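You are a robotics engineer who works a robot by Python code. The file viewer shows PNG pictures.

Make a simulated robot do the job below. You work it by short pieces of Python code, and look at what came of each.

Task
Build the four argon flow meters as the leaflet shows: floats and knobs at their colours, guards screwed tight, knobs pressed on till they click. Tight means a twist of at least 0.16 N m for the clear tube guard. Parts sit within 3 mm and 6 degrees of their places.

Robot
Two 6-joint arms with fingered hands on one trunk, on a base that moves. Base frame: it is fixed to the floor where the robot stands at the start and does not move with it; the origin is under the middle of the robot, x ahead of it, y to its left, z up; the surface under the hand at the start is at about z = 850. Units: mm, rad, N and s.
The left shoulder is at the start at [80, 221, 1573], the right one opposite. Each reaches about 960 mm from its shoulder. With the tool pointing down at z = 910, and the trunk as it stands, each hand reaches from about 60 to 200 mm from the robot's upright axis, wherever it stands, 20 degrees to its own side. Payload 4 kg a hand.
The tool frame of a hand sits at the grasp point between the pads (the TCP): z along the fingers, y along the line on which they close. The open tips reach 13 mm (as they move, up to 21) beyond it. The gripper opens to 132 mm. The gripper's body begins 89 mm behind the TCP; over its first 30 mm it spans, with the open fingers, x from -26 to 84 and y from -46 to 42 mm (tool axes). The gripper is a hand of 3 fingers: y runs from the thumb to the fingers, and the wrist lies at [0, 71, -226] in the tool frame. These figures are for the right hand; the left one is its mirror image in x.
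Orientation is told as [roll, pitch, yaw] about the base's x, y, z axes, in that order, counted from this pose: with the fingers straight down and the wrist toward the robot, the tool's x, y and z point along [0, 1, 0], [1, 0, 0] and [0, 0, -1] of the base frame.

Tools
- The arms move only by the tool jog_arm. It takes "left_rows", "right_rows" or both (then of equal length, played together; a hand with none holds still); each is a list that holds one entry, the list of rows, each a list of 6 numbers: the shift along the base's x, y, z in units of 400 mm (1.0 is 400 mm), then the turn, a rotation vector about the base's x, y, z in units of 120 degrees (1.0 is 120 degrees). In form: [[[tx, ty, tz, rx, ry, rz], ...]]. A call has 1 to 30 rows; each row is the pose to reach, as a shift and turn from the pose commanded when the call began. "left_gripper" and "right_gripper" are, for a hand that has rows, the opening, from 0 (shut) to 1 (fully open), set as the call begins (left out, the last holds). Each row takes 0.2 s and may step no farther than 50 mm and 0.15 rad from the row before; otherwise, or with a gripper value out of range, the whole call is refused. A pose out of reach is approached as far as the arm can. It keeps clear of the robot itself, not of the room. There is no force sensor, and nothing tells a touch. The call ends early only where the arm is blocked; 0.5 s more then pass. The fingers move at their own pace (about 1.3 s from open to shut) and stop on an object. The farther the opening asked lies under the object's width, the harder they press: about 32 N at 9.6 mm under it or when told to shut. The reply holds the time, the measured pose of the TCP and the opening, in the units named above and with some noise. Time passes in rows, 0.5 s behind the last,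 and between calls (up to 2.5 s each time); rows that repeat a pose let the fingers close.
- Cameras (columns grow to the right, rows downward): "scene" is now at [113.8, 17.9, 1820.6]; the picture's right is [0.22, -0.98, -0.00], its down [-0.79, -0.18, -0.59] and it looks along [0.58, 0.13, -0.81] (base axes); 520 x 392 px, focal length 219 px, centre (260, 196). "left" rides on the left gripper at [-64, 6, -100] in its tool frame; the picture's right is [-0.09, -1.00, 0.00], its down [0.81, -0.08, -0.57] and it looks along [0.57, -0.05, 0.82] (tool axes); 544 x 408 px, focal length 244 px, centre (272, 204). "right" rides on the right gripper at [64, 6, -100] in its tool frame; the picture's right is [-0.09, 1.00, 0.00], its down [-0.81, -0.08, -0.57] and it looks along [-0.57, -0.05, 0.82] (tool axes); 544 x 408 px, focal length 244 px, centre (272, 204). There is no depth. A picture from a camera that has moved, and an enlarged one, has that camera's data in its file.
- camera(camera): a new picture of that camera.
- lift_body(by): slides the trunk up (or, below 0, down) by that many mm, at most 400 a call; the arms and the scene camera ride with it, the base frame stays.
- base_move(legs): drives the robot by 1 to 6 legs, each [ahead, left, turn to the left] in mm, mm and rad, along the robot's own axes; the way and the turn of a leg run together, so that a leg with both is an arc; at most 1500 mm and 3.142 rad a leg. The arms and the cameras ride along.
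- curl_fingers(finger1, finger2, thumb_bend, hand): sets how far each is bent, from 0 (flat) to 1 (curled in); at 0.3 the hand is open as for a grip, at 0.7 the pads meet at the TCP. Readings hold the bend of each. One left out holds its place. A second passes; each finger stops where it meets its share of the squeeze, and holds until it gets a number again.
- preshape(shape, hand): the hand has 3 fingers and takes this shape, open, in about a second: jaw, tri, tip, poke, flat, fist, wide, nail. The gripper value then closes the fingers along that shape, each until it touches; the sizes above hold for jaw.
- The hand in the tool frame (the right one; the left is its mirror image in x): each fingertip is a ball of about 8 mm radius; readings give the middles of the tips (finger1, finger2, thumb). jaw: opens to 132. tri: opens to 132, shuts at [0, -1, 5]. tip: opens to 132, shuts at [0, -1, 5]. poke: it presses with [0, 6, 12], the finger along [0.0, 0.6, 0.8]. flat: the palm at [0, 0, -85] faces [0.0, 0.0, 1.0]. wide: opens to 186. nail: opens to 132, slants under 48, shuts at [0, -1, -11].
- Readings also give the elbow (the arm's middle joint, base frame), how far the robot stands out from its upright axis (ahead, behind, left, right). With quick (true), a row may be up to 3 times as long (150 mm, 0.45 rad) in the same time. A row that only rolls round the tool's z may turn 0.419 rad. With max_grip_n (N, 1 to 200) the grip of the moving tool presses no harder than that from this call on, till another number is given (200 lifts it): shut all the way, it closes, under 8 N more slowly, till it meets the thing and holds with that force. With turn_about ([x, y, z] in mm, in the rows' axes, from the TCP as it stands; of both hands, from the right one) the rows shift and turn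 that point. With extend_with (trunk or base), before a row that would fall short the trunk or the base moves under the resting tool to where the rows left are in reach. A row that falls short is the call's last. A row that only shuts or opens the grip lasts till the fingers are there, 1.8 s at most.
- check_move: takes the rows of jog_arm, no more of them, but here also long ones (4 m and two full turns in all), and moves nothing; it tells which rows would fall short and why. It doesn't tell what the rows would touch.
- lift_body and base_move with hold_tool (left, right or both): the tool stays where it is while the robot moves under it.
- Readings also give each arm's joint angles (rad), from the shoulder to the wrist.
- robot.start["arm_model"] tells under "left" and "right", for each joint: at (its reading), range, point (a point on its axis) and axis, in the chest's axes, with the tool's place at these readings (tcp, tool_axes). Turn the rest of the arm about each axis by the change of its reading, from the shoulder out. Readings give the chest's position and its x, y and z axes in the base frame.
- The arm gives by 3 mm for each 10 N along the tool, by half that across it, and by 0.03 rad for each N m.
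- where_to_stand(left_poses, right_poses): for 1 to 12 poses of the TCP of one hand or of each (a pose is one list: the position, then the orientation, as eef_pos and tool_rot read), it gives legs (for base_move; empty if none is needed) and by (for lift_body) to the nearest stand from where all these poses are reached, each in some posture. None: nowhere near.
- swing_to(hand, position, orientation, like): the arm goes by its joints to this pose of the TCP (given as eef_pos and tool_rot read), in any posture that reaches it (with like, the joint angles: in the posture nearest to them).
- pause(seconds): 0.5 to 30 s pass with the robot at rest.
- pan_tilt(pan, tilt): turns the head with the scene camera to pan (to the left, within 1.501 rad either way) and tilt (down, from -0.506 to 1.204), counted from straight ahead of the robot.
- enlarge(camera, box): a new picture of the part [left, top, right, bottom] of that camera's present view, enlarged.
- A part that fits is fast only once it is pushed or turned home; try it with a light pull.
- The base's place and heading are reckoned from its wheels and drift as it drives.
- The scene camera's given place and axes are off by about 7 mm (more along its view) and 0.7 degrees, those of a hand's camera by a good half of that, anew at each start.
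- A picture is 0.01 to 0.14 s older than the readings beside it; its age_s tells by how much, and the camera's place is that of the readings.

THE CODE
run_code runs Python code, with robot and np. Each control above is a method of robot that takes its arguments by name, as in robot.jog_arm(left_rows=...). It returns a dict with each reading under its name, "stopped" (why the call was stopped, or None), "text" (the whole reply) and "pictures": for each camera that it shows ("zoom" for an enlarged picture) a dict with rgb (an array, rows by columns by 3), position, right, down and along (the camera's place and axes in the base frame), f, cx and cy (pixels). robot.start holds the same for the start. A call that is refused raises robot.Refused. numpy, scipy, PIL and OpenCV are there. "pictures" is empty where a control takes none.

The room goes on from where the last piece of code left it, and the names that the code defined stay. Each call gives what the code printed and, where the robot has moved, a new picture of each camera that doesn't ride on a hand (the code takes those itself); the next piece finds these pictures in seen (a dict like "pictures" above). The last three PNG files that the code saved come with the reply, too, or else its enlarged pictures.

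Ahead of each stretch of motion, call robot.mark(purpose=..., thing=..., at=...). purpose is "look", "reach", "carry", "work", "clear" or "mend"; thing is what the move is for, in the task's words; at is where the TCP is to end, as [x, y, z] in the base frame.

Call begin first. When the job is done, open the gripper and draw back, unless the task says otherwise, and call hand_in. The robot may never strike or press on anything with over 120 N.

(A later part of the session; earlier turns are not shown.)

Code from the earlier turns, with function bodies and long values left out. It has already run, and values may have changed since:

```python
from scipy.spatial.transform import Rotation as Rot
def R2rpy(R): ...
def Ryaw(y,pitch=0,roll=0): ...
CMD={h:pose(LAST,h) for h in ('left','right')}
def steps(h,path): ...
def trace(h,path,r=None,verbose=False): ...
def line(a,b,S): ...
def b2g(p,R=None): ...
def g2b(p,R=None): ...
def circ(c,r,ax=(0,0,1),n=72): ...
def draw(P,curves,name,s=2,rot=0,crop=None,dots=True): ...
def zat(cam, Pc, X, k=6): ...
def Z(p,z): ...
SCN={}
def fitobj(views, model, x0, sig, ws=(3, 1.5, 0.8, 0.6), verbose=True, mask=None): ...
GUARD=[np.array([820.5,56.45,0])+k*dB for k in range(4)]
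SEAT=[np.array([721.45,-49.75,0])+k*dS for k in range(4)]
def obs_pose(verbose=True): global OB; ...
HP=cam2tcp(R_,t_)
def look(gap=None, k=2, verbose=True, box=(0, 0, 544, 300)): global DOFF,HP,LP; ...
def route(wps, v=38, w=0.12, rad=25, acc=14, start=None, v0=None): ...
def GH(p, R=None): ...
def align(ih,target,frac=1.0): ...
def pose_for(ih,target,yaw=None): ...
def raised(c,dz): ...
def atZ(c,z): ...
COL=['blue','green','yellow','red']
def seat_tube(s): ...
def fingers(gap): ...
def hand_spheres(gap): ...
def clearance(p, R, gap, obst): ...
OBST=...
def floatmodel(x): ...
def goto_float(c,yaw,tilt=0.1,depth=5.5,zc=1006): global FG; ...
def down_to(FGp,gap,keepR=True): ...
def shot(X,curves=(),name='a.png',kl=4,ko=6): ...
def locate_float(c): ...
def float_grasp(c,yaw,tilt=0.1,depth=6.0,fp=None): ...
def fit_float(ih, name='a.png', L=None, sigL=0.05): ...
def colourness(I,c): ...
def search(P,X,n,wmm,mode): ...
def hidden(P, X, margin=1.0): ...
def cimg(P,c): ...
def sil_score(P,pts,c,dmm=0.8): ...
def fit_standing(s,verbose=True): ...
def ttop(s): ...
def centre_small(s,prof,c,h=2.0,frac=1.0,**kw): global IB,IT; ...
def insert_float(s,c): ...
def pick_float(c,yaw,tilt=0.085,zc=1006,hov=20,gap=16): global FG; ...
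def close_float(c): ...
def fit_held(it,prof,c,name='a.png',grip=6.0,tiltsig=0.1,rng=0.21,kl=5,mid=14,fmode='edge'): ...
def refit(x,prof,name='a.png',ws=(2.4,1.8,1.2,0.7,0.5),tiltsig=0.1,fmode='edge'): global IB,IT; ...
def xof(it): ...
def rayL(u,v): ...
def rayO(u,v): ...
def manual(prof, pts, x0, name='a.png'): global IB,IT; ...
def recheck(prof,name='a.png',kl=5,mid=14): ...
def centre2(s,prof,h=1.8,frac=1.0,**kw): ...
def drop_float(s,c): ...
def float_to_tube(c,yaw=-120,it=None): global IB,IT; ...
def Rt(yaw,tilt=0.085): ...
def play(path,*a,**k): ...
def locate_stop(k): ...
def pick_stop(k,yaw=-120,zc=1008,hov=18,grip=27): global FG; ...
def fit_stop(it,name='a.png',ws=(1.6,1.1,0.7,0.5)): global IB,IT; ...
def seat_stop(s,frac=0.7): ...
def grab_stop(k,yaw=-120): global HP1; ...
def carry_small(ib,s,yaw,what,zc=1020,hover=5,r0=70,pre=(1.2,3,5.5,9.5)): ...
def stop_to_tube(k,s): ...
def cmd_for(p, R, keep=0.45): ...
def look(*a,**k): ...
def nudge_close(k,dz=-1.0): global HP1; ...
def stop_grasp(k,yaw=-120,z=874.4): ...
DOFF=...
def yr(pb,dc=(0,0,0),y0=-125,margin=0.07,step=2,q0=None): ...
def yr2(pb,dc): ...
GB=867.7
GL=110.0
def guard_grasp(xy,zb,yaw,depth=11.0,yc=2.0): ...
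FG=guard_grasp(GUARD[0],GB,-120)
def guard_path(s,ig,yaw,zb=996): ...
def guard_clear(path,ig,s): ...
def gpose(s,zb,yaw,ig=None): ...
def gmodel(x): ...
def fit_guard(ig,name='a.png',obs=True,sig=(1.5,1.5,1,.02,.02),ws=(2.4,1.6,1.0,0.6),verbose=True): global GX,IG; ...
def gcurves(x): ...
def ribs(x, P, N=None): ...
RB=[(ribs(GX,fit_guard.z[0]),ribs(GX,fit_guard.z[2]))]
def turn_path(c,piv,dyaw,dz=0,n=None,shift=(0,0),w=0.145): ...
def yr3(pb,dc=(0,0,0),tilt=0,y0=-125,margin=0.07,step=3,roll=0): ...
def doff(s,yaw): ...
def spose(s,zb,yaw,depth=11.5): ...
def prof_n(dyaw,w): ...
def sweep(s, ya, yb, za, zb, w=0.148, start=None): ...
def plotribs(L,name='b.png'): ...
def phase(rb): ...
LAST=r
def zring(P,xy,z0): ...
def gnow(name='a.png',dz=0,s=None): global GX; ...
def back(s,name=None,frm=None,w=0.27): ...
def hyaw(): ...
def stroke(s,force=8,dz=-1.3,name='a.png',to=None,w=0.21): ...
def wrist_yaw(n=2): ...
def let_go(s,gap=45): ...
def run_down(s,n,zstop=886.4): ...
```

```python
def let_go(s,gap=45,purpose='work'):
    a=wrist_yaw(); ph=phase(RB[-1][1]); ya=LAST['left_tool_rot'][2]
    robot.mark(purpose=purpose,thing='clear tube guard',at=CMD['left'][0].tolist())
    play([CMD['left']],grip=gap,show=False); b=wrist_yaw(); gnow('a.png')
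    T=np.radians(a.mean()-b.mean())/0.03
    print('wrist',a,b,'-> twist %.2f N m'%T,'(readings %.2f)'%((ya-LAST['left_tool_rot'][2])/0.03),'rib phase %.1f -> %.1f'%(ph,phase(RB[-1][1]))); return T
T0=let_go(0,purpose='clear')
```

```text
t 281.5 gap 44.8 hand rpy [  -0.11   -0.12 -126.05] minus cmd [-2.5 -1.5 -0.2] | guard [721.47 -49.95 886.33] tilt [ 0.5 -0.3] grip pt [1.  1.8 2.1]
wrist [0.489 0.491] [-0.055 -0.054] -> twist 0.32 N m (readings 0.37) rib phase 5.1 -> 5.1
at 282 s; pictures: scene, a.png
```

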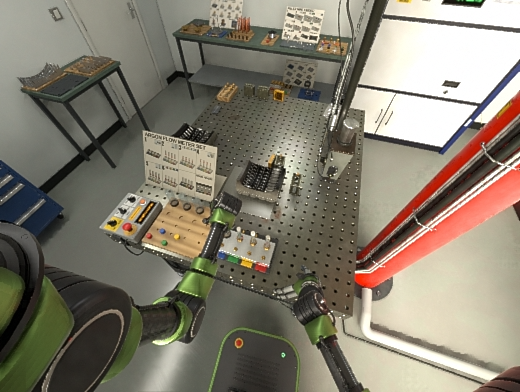

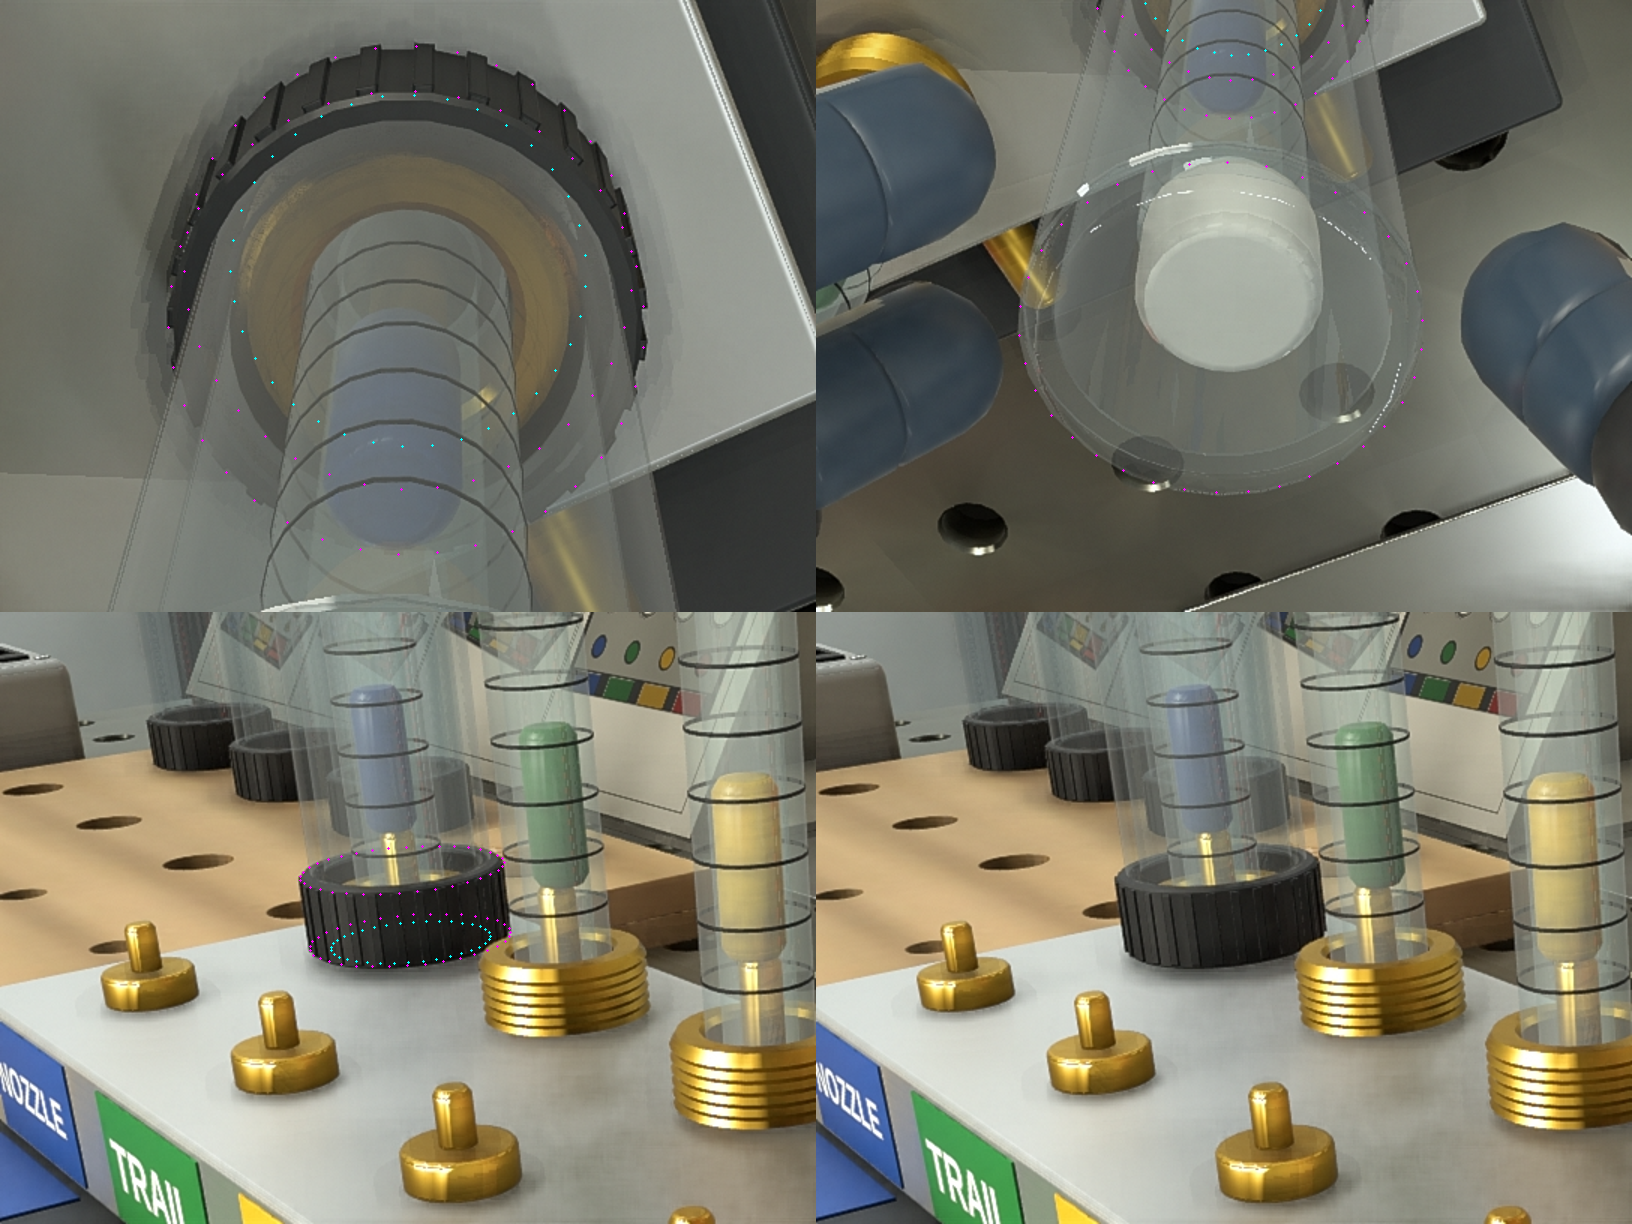

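```python
YR={0:(-164,-66),1:(-175,-74),2:(-183,-82),3:(-191,-88)}
for s in (1,2,3):
    ob={'g':(SEAT[s-1],18.5,996.3)}
    if s<3: ob['st']=(SEAT[s+1],8.7,988)
    o=[]
    for y in np.linspace(*YR[s],12):
        p,R=b2g(*spose(s,885.0,y)); o.append(clearance(p+doff(s,y),R,45,ob)[:2])
    print(s,min(o,key=lambda t:t[1]))
def obst(done):
    ob={n:(v[0],18.5,977.7) for n,v in OBST.items() if n.startswith('guard')}
    ob.update({'s%d'%k:((SEAT[k],18.5,996.3) if k<done else (SEAT[k],8.7,988)) for k in range(4)}); return ob
def path_clear(path,gap,ob,skip=0):
    w=(None,99)
    for a,b in list(zip([CMD['left']]+path,path))[skip:]:
        for p,R in line(a,b,(0.33,0.66,1)):
            pp,RR=b2g(p,R); c=clearance(pp+DOFF,RR,gap,ob)[:2]
            if c[1]<w[1]: w=(c[0],c[1],(pp+DOFF).round(0))
    return w
def goto_guard(k,yaw=-122):
    global FG
    FG=guard_grasp(GUARD[k],GB,yaw,yc=2.7); g=GH(*FG); g=raised(g,0.5); a=CMD['left']
    path=route([atZ(a,1021),atZ(g,1003),g],rad=[14,17],acc=14)
    print(len(path),trace('left',path),path_clear(path,50,obst(k)))
    robot.mark(purpose='reach',thing='clear tube guard',at=g[0].tolist())
    play(path,grip=50); look(); e=HP[1].T@(HP[0]-FG[0]); print('grasp error (tool axes)',e)
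    zl=zat('left',LP,Z(GUARD[k],950),2.5); draw(zl,[circ(Z(GUARD[k],973.7),18.5),circ(Z(GUARD[k],883),20.75)],'b.png',1.5); return e
def take_guard(k):
    SCN.pop('gring%d'%k); OBST.pop('guard%d'%k)
    robot.mark(purpose='reach',thing='clear tube guard (close on it)',at=CMD['left'][0].tolist())
    play([CMD['left']],grip=0,force=14); look()
    return fit_guard((HP[1].T@(Z(GUARD[k],GB)-HP[0]),HP[1].T@np.array([0,0,1.])),obs=False,sig=(2,2,0.3,.03,.03))
e=goto_guard(1)
if np.abs(e[:2]).max()<2.5 and abs(e[2])<2.5: x=take_guard(1)
```

```text
1 ('g', 0.3)
2 ('g', 0.4)
3 ('g', 0.1)
10 (np.float64(0.64), array([ 0.288,  0.516,  0.938, -0.545, -0.971, -2.213])) ('s0', 5.0, array([ 724.,  -47., 1000.]))
t 284.6 pos [832.6 134.7 974.3] err [-1.7 -0.1  0.8] rot err [-0.03 -0.05 -0.3 ] gap 50.2 [[-12.5, 32.6, 4.8], [11.7, 33.1, 5.8], [0.5, -33.8, 4.4]]
refine: n 189 feats 6 med 0.13 shift [0.73 1.63 0.73] rot [-0.05  0.05 -0.3 ]
hand [829.33  132.871 970.217] rpy [   0.044   -0.035 -122.413] minus cmd [-1.895  0.152  0.517]
grasp error (tool axes) [-0.567 -0.53  -1.017]
t 286.5 pos [832.6 134.3 974.1] err [-1.7 -0.5  0.6] rot err [-0.03 -0.05 -0.3 ] gap 31.3 [[-12.2, 22.7, 4.8], [12.9, 22.5, 4.9], [-0.7, -23.0, 3.3]]
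refine: n 199 feats 8 med 0.13 shift [0.56 0.95 0.44] rot [-0.    0.01 -0.24]
hand [829.256 132.157 969.821] rpy [   0.036   -0.008 -122.35 ] minus cmd [-1.968 -0.562  0.121]
bottom [828.428 130.919 867.78 ] tilt [ 0. -1.] | in hand: bottom [ -0.1   1.5 102. ] axis [ 0.01   0.015 -1.   ] grip point [0.9 2.9 4.1] n 41 0.18
at 287 s; pictures: scene, b.png, a.png
```

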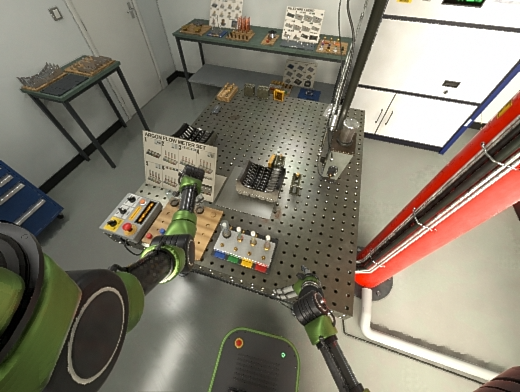

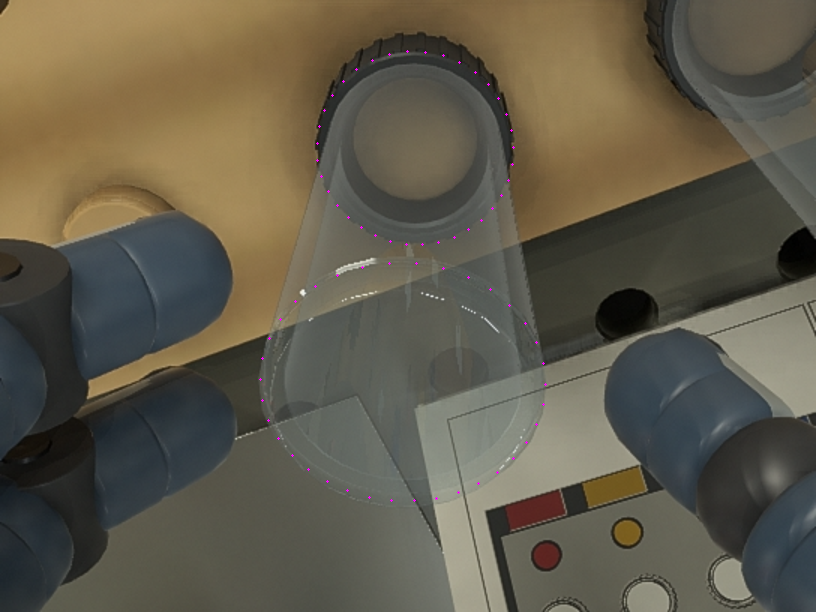

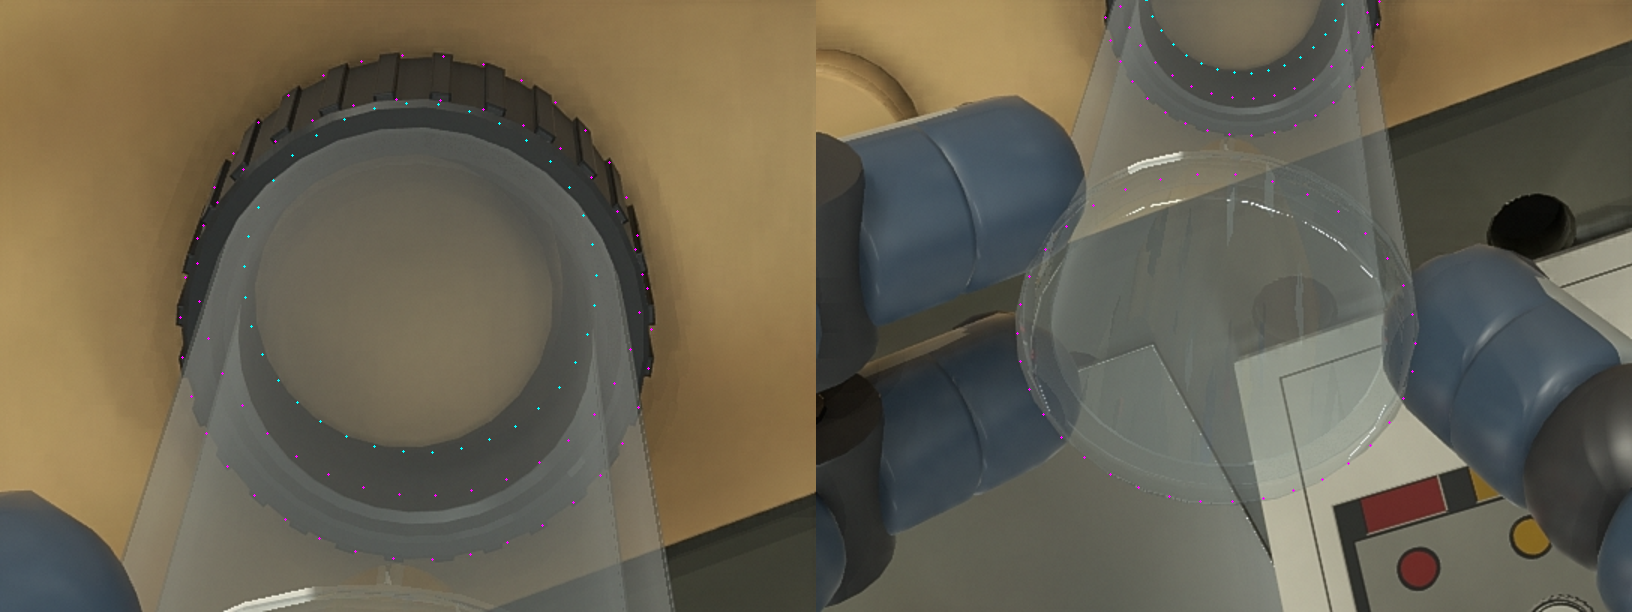

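```python
def carry_guard(s,yaw,side=50):
    h=GH(*pose_for(IG,Z(SEAT[s],996)+[-0.9,-0.6,0],np.radians(yaw))); a=CMD['left']
    d=(a[0]-h[0])[:2]; d=d/np.linalg.norm(d); d=d+np.array([0.25*s,0]); d/=np.linalg.norm(d)
    w1=raised(a,45); w2=(np.array([*(h[0][:2]+d*side),h[0][2]+11]),h[1])
    path=route([w1,w2,h],rad=[38,32],v=42,acc=15); gc=guard_clear(path,IG,s); print(len(path),trace('left',path),gc,steps('left',path))
    assert gc[0]>7
    robot.mark(purpose='carry',thing='clear tube guard to the %s seat'%COL[s],at=raised(path[-1],-104)[0].tolist())
    play(path); look(); obs_pose(False)
    x=fit_guard(IG,'b.png',sig=(2,2,1,.02,.02)); print('off',x[:2]-SEAT[s][:2]); return x
def lower_guard(s,y0,zb=902.5):
    y1=YR[s][1]-3; path=[]
    for z,u in ((993.5,0.0),(985,0.06),(970,0.2),(952,0.39),(934,0.59),(918,0.79),(907,0.94),(zb,1)):
        y=y0+(y1-y0)*u; p,R=gpose(s,z,y); d=(1-u)*np.array([-1.0,0.1,0.3])+u*doff(s,y1); path.append(g2b(p-d,R))
    print(trace('left',path),steps('left',path))
    robot.mark(purpose='carry',thing='clear tube guard over the %s tube'%COL[s],at=path[-1][0].tolist())
    play(path); look(); obs_pose(False)
    x=fit_guard(IG,'a.png',sig=(1.5,1.5,1,.02,.02)); print('off',x[:2]-SEAT[s][:2]); return x
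DO={s:[np.array([-1.35,-1.3,0.]),np.array([-2.5,0.0,0.])] for s in range(4)}
x=carry_guard(1,-112)
if np.linalg.norm(x[:2]-SEAT[1][:2])<4.5 and fitobj.med<0.25: x=lower_guard(1,-112)
```

```text
11 (np.float64(0.22), array([-0.207,  0.187,  1.809, -0.688, -1.788, -1.968])) (np.float64(-7.1826615129485205), array([756., -46., 993.])) (np.float64(39.776730826922694), 0.03571808600349006)
Traceback (most recent call last):
  File "code122", line 19, in <module>
    x=carry_guard(1,-112)
  File "code122", line 6, in carry_guard
    assert gc[0]>7
           ^^^^^^^
AssertionError
at 287 s; pictures: none, as the robot has not moved
```

```python
def carry_guard(s,yaw):
    h=GH(*pose_for(IG,Z(SEAT[s],996)+[-0.9,-0.6,0],np.radians(yaw))); a=CMD['left']; best=None
    for ang in range(20,80,8):
        for side in (50,65,80,100,130,160):
            for up in (10,16):
                d=np.array([np.cos(np.radians(ang)),np.sin(np.radians(ang))])
                path=route([raised(a,45),(np.array([*(h[0][:2]+d*side),h[0][2]+up]),h[1]),h],rad=[38,side*0.7],v=42,acc=15)
                L=sum(np.linalg.norm(p[0]-q[0]) for p,q in zip([a]+path,path))
                if best is None or L<best[0]:
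                    gc=guard_clear(path,IG,s)
                    if gc[0]>8.2: best=(L,path,gc,(ang,side,up))
    path=best[1]; print(len(path),trace('left',path),best[2:],steps('left',path))
    robot.mark(purpose='carry',thing='clear tube guard to the %s seat'%COL[s],at=raised(path[-1],-104)[0].tolist())
    play(path); look(); obs_pose(False)
    x=fit_guard(IG,'b.png',sig=(2,2,1,.02,.02)); print('off',x[:2]-SEAT[s][:2]); return x
x=carry_guard(1,-112)
if np.linalg.norm(x[:2]-SEAT[1][:2])<4.5 and fitobj.med<0.25: x=lower_guard(1,-112)
```

```text
11 (np.float64(0.22), array([-0.207,  0.187,  1.809, -0.688, -1.788, -1.968])) ((np.float64(9.075701000395611), array([ 719., -114.,  997.])), (20, 50, 10)) (np.float64(40.95481892784001), 0.032786004315326994)
t 289.3 pos [ 718.9 -111.  1101.7] err [-1.3 -0.3 -0.1] rot err [-0.04 -0.04  0.07] gap 31.1 [[-12.2, 22.7, 4.8], [12.9, 22.5, 4.9], [-0.7, -23.0, 3.3]]
refine: n 865 feats 30 med 0.17 shift [ 0.6   0.89 -0.66] rot [ 0.03  0.02 -0.03]
hand [ 714.616 -113.038 1096.669] rpy [   0.583   -0.844 -111.956] minus cmd [-1.634 -0.686 -1.335]
bottom [ 715.383 -115.015  995.353] tilt [-0.8 -0.5] | in hand: bottom [  0.4   0.1 101.3] axis [ 0.     0.029 -1.   ] grip point [0.4 2.9 3.4] n 79 0.12
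off [0.183 0.435]
(np.float64(0.08), array([-0.193,  0.26 ,  1.433, -0.648, -1.928, -1.308])) (np.float64(17.94318856509167), 0.12217304763960327)
t 291.8 pos [ 720.3 -112.5 1008.5] err [-0.2 -1.5  0.9] rot err [-0.16  0.32  0.12] gap 30.5 [[-11.8, 21.7, 5.1], [11.8, 22.7, 5.2], [-0.7, -22.8, 3.2]]
refine: n 658 feats 27 med 0.19 shift [0.17 0.56 0.81] rot [-0.08  0.19 -0.01]
hand [ 714.331 -113.372 1003.839] rpy [ -0.341  -1.69  -76.981] minus cmd [-2.253 -0.746  0.045]
bottom [ 714.203 -118.211  902.317] tilt [0.7 1.5] | in hand: bottom [ -0.6   1.7 101.6] axis [ 0.012  0.006 -1.   ] grip point [0.5 2.3 3.6] n 76 0.13
off [-0.997 -2.761]
at 292 s; pictures: scene, b.png, a.png
```

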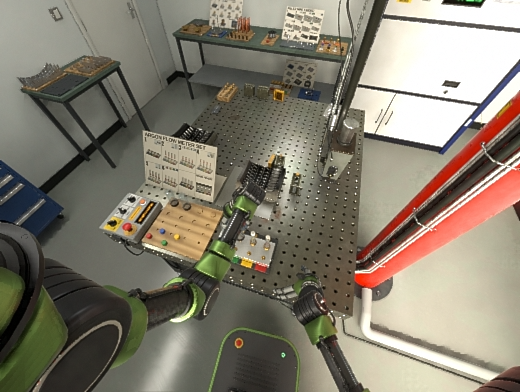

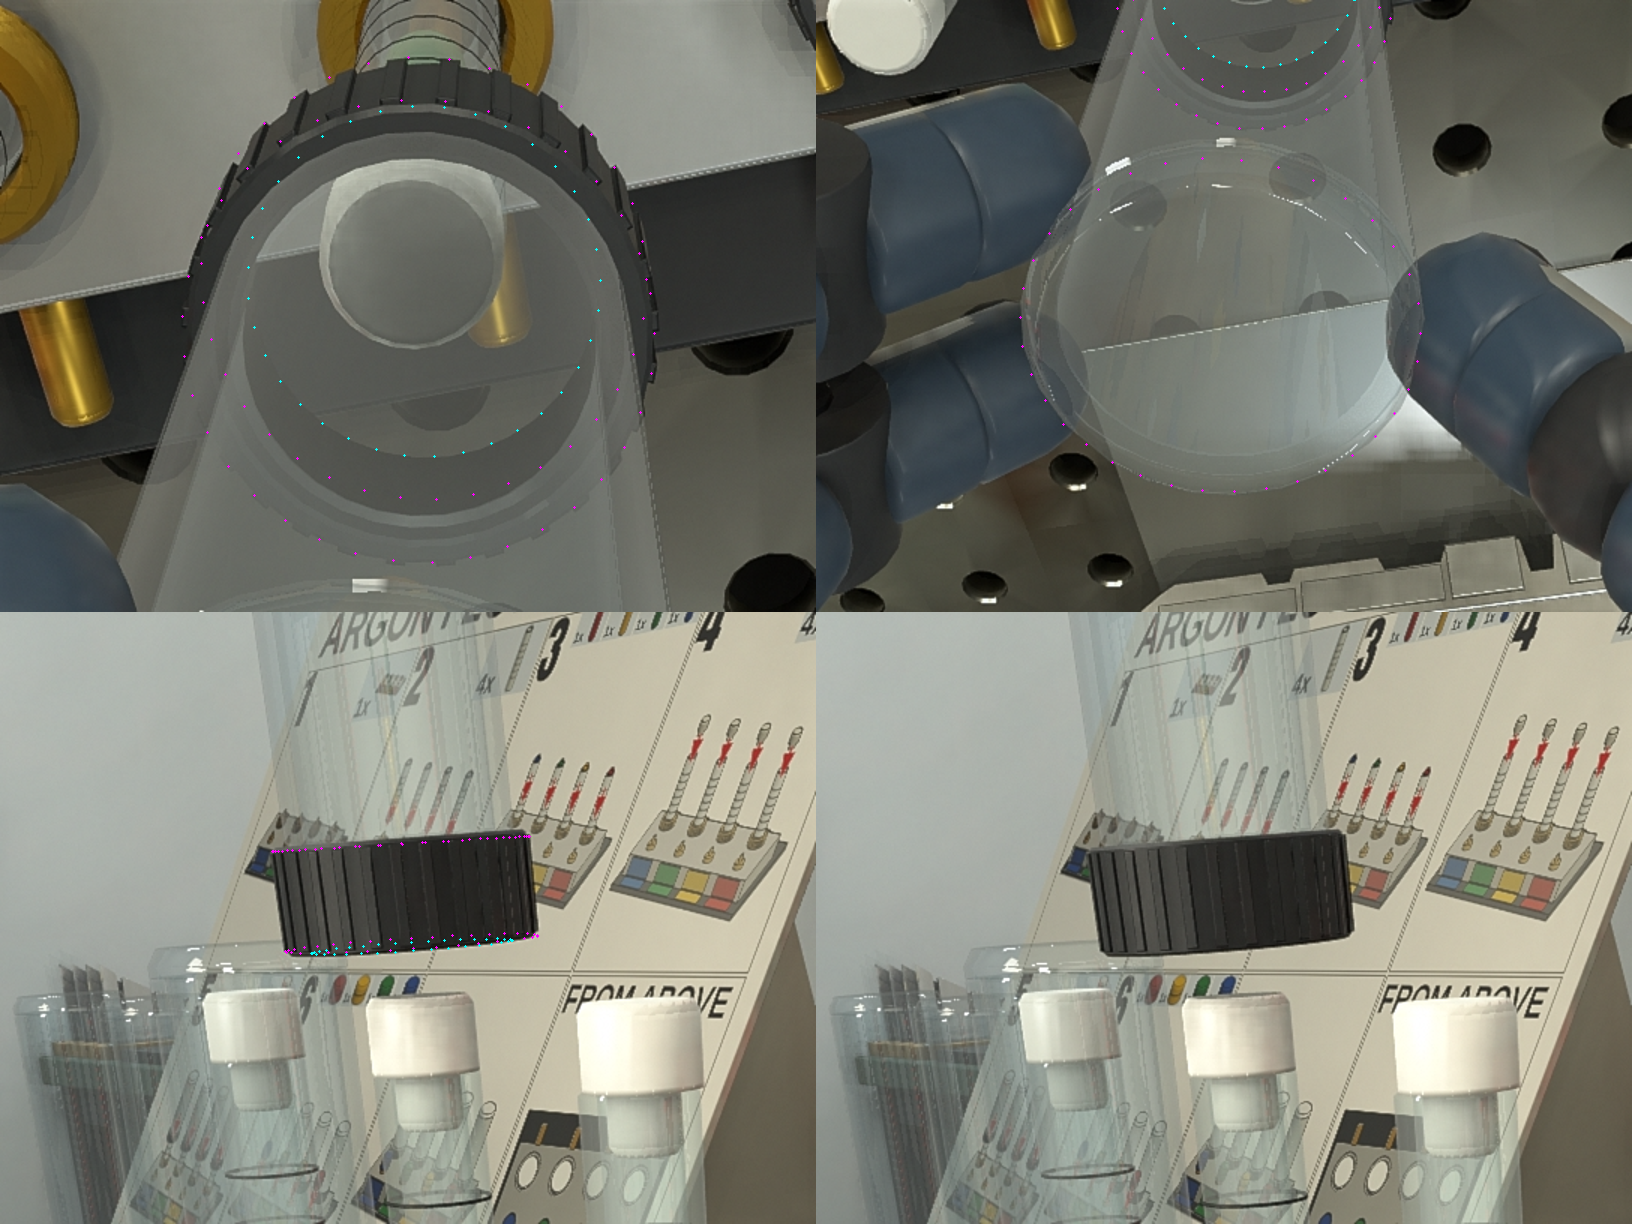

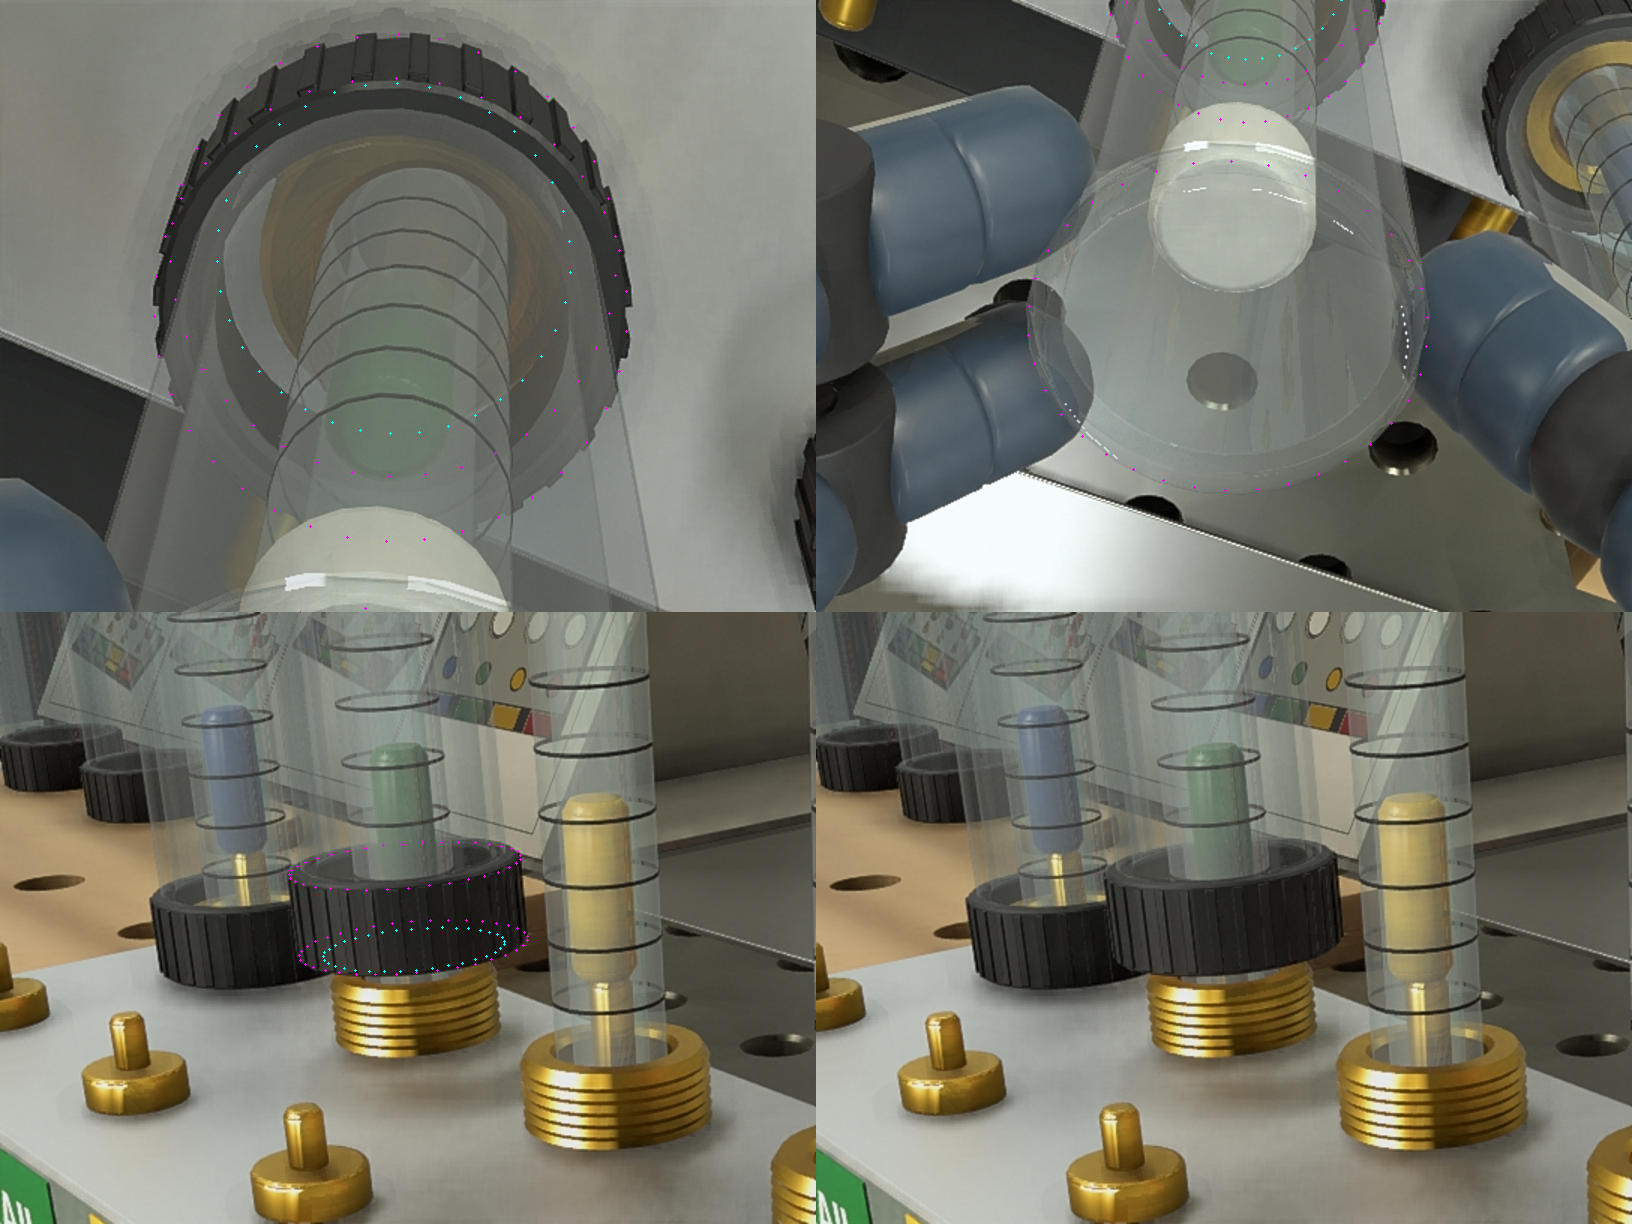

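```python
def set_guard(s):
    global GX
    path=[align(IG,Z(SEAT[s],z),1.0) for z in (901.2,899,896.5,893.5,890.3)]
    print(trace('left',path),steps('left',path))
    robot.mark(purpose='carry',thing='set the clear tube guard on the %s seat thread'%COL[s],at=path[-1][0].tolist())
    SCN.pop('seat%d'%s)
    play(path); GX=np.array([*Z(SEAT[s],892.1),0,0]); RB.clear(); x=gnow('a.png'); print('off',x[:2]-SEAT[s][:2]); return x
AXH=np.array([-0.3,2.3,0.0]); DEPTH=9.5
def spose(s,zb,yaw):
    R=Ryaw(np.radians(yaw)); return g2b(Z(SEAT[s],zb+GL-DEPTH+2.5)-R@AXH-doff(s,yaw),R)
def first_stroke(s):
    c=CMD['left']; y0=np.degrees(R2rpy(b2g(*c)[1])[2]); d=YR[s][0]+1.5-y0; zb=GX[2]
    piv=c[0]+c[1]@(IG[0]+IG[1]*99); sh=-(doff(s,YR[s][0])-doff(s,y0)); path=[]
    for u in prof_n(d,0.148):
        Q=Rot.from_rotvec([0,0,np.radians(d)*u]).as_matrix(); path.append((piv+Q@(c[0]-piv)+(sh+[0,0,-0.3])*u,Q@c[1]))
    print(trace('left',path))
    robot.mark(purpose='work',thing='screw the clear tube guard on the %s seat'%COL[s],at=path[-1][0].tolist())
    play(path,show=False); ph=phase(RB[-1][1]); x=gnow('a.png',dz=-0.4); lag=(phase(RB[-1][1])-ph-d+1.5)%(360/28)-1.5
    print('  turned %.0f sank %.2f lag %.1f wrist %.2f'%(-d,zb-x[2],lag,hyaw())); TURN[s]=-d-lag
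TURN={}
x=set_guard(1)
if x[2]<892.6: first_stroke(1)
```

```text
(np.float64(0.08), array([-0.207,  0.255,  1.4  , -0.665, -1.901, -1.271])) (np.float64(3.2000000000000455), 0.02930766639674389)
t 293.1 pos [ 719.9 -113.2  999. ] err [-0.1 -2.2  3.3] rot err [-0.03 -0.09  0.03] gap 30.4 [[-11.8, 21.7, 5.1], [11.8, 22.7, 5.2], [-0.7, -22.8, 3.2]]
t 293.1 gap 30.4 hand rpy [  1.07  -0.27 -77.  ] minus cmd [-0.8 -0.3  1.5] | guard [ 715.04 -115.72  892.4 ] tilt [0.6 0.2] grip pt [0.1 2.5 3. ]
off [-0.16 -0.27]
(np.float64(0.1), array([-0.087,  0.014,  1.702, -0.135, -1.037, -2.903]))
t 296.3 gap 30.1 hand rpy [   0.82   -0.34 -173.61] minus cmd [-0.8 -2.1  1.2] | guard [ 715.02 -115.61  891.78] tilt [ 0.2 -0.1] grip pt [0.  1.9 3. ]
  turned 96 sank 0.62 lag -0.7 wrist -0.11
at 296 s; pictures: scene, a.png
```

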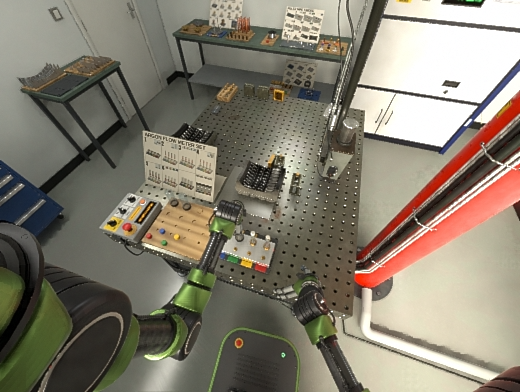

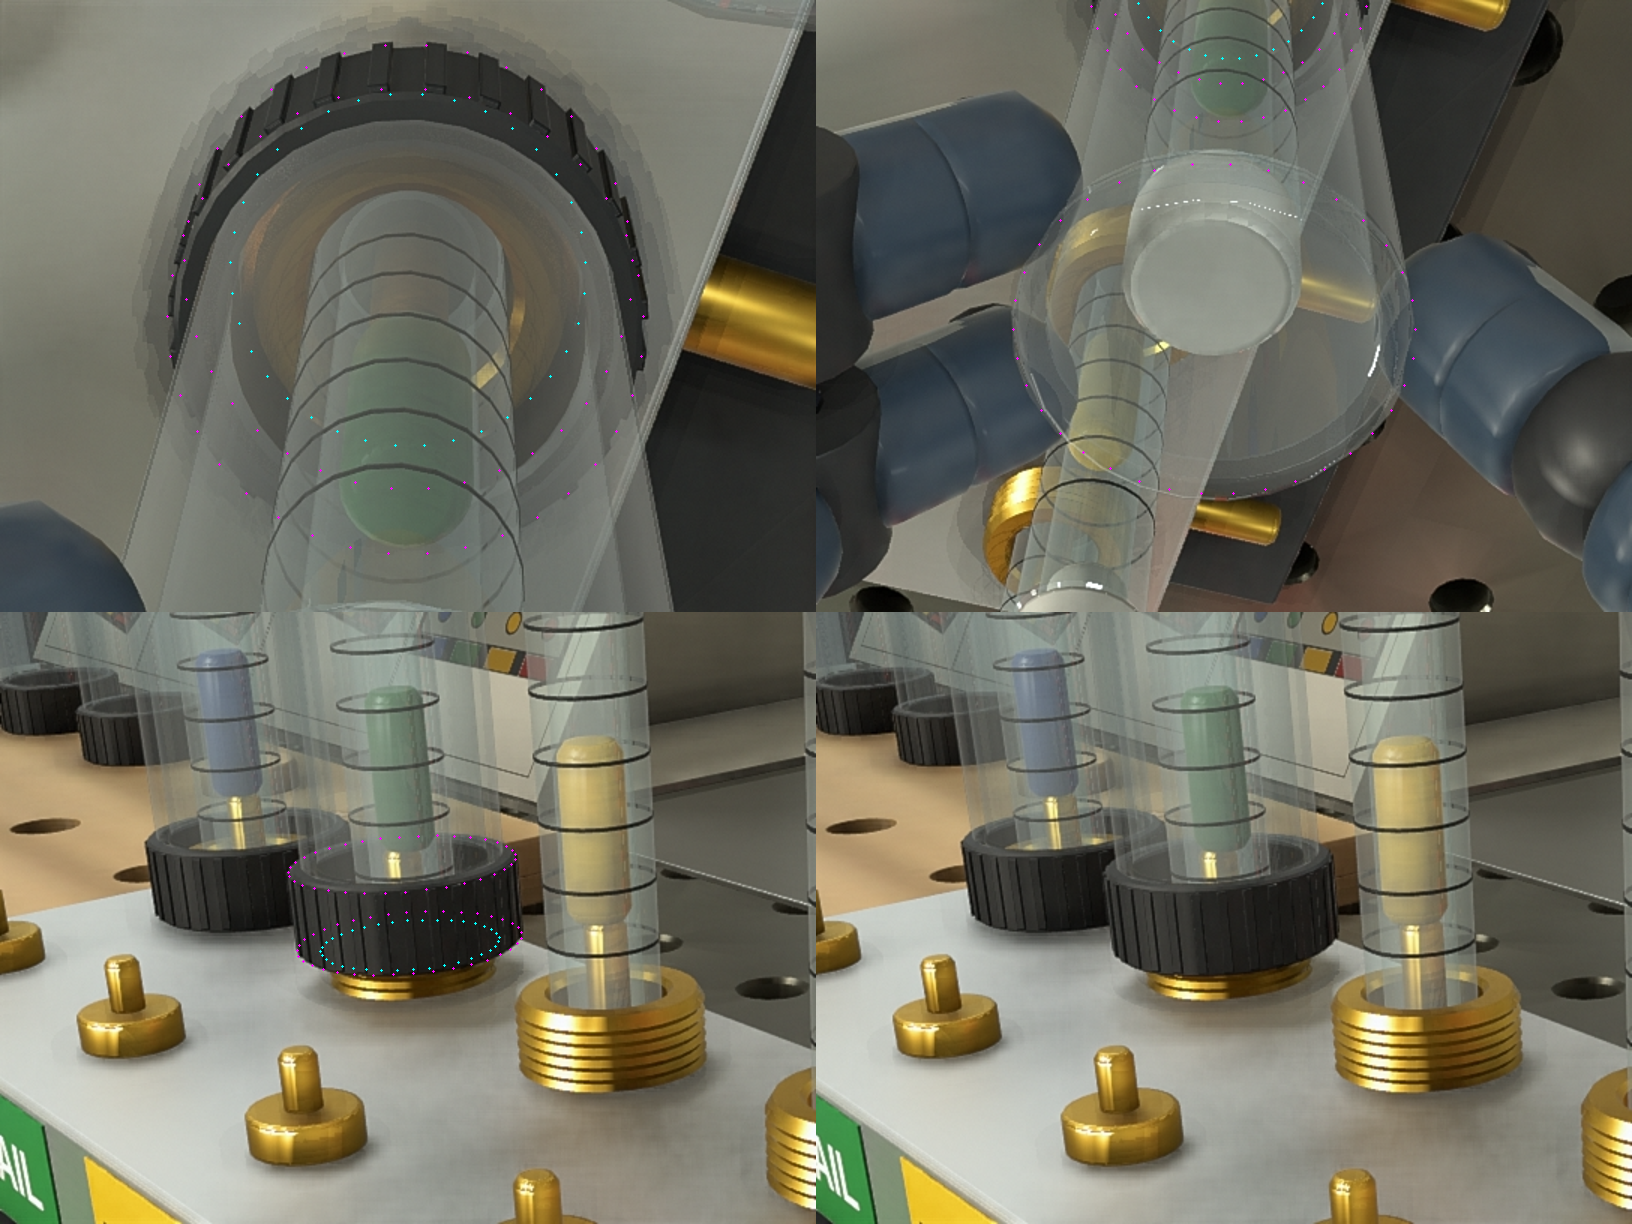

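```python
def back(s,name=None,frm=None,w=0.28):
    zb=GX[2]; hold=[CMD['left']] if LAST['left_finger_gap']<38 else []
    frm=np.degrees(R2rpy(b2g(*CMD['left'])[1])[2]); frm=frm-360 if frm>0 else frm
    robot.mark(purpose='work',thing='screw the clear tube guard (regrip)',at=spose(s,zb,YR[s][1])[0].tolist())
    ph=phase(RB[-1][1]); play(hold+sweep(s,frm,YR[s][1],zb,zb,w=w),grip=43,show=False)
    with contextlib.redirect_stdout(io.StringIO()): x=gnow(name=name)
    d=(phase(RB[-1][1])-ph+6)%(360/28)-6; TURN[s]-=d
    DO[s][1][:2]+=0.3*(look.off[:2]-DO[s][1][:2])
    print('back: off',look.off.round(1),'grip pt',(IG[0]+IG[1]*99).round(1),'ring turned back %.1f'%d); return x
import contextlib,io
def stroke(s,force=10,dz=-1.1,name='a.png',to=None,w=0.21):
    to=YR[s][0] if to is None else to
    zb=GX[2]; path=[CMD['left']]+sweep(s,YR[s][1],to,zb,zb+dz,w=w)
    robot.mark(purpose='work',thing='screw the clear tube guard on the %s seat'%COL[s],at=path[-1][0].tolist())
    play(path,grip=0,force=force,show=False); ph=phase(RB[-1][1])
    with contextlib.redirect_stdout(io.StringIO()): x=gnow(name=name,dz=-0.5)
    d=to-YR[s][1]; p=360/28; lag=(phase(RB[-1][1])-ph-d+2.5)%p-2.5; TURN[s]+=-d-lag
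    if to==YR[s][0]: DO[s][0][:2]+=0.3*(look.off[:2]-DO[s][0][:2])
    stroke.last=(zb-x[2],lag,hyaw())
    print('STROKE t %.0f z %.2f sank %.2f lag %.1f wrist %.2f total %.0f'%(LAST['time_s'],x[2],zb-x[2],lag,hyaw(),TURN[s]),'off',look.off.round(1),'grip pt',(IG[0]+IG[1]*99).round(1)); return x
def run_down(s,n,zstop=887.0):
    for i in range(n):
        back(s); stroke(s); sank,lag,wr=stroke.last
        if sank<0.2 or lag>6 or wr>0.3 or GX[2]<zstop: print('halt'); return
run_down(1,5)
```

```text
back: off [-2.6 -0.3  0.6] grip pt [0.8 2.1 4.8] ring turned back -0.1
STROKE t 303 z 891.05 sank 0.60 lag 0.6 wrist -0.10 total 198 off [-1.2 -1.4  0.1] grip pt [0.3 2.3 3.6]
back: off [-2.8 -0.3  1.1] grip pt [0.9 2.2 5.1] ring turned back 0.1
STROKE t 310 z 890.75 sank 0.32 lag 4.7 wrist -0.18 total 294 off [-1.  -1.3  0.3] grip pt [0.4 2.5 3.5]
back: off [-2.9  0.5 -0.1] grip pt [0.4 3.1 3.9] ring turned back -0.3
STROKE t 316 z 890.13 sank 0.68 lag 2.0 wrist 0.07 total 393 off [-0.7 -1.8  0.2] grip pt [-0.3  2.7  3.8]
back: off [-3.   0.7 -0.2] grip pt [0.5 3.1 3.8] ring turned back 0.2
STROKE t 322 z 889.55 sank 0.60 lag 0.9 wrist 0.05 total 493 off [-0.8 -1.7 -0.2] grip pt [0.1 2.4 3.3]
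back: off [-3.1  0.1  0.1] grip pt [1.  2.4 4.3] ring turned back -0.1
STROKE t 328 z 889.01 sank 0.40 lag 4.1 wrist -0.03 total 590 off [-0.8 -1.6 -0.2] grip pt [0.6 2.2 3.1]
at 328 s; pictures: scene, a.png
```

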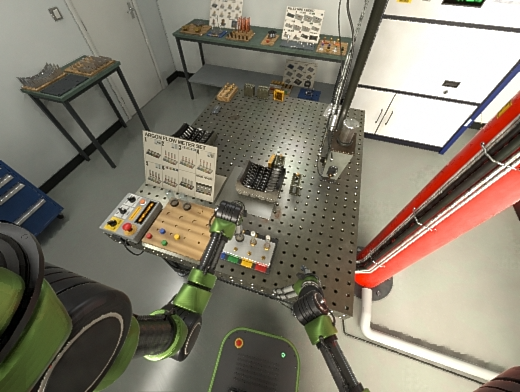

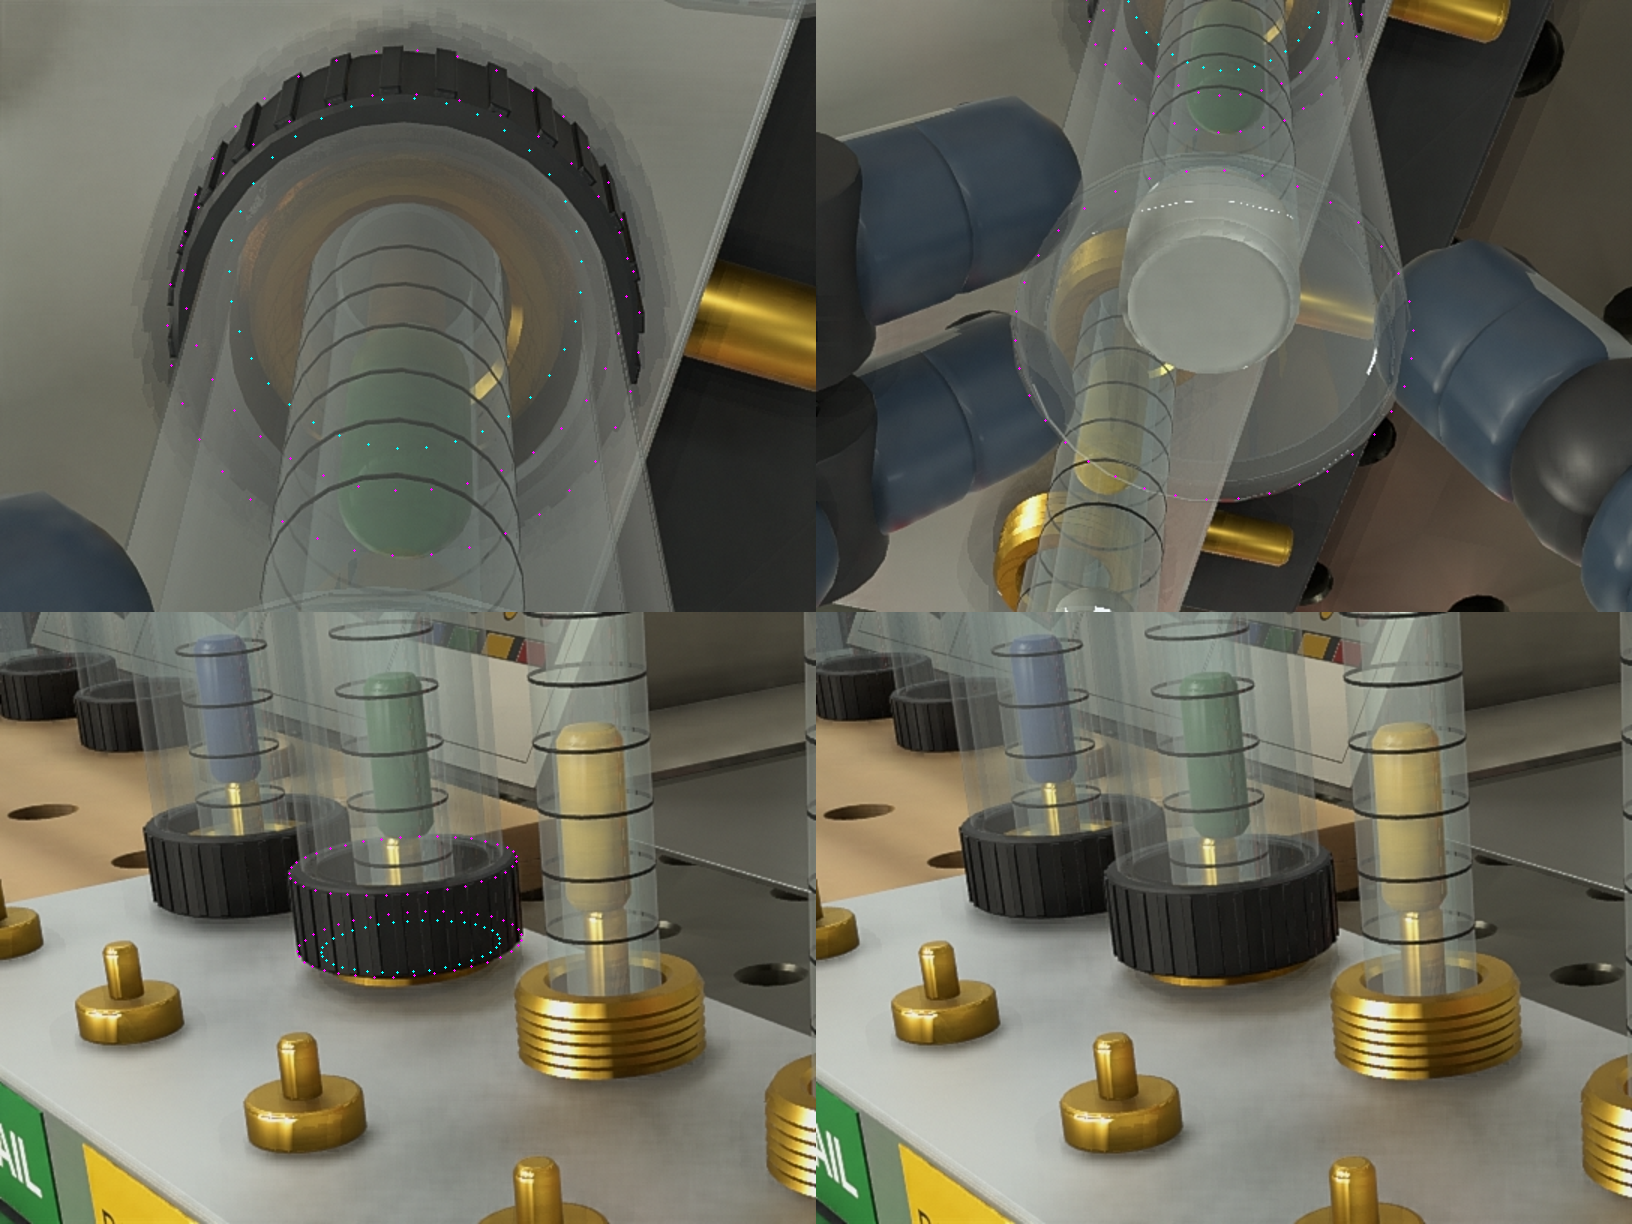

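```python
run_down(1,4,zstop=886.7)
```

```text
back: off [-2.5 -0.1  0.4] grip pt [0.2 1.9 4.4] ring turned back 0.1
STROKE t 335 z 888.52 sank 0.54 lag 2.8 wrist -0.07 total 688 off [-0.9 -1.8  0.4] grip pt [0.  2.1 3.8]
back: off [-2.8 -0.1  0.5] grip pt [0.5 2.1 4.5] ring turned back -0.2
STROKE t 341 z 887.95 sank 0.62 lag 0.6 wrist 0.11 total 789 off [-0.7 -1.8  0.3] grip pt [0.1 2.2 3.9]
back: off [-2.5  0.6  0.4] grip pt [0.2 2.8 4.4] ring turned back -0.0
STROKE t 348 z 887.37 sank 0.56 lag 3.3 wrist -0.21 total 887 off [-0.8 -2.4  0.1] grip pt [-0.5  2.1  3.5]
back: off [-3.1  0.2  0.5] grip pt [1.2 2.4 4.6] ring turned back 0.2
STROKE t 355 z 886.69 sank 0.54 lag 1.8 wrist 0.06 total 986 off [-1.  -2.   0.6] grip pt [0.3 2.  4. ]
halt
at 355 s; pictures: scene, a.png
```

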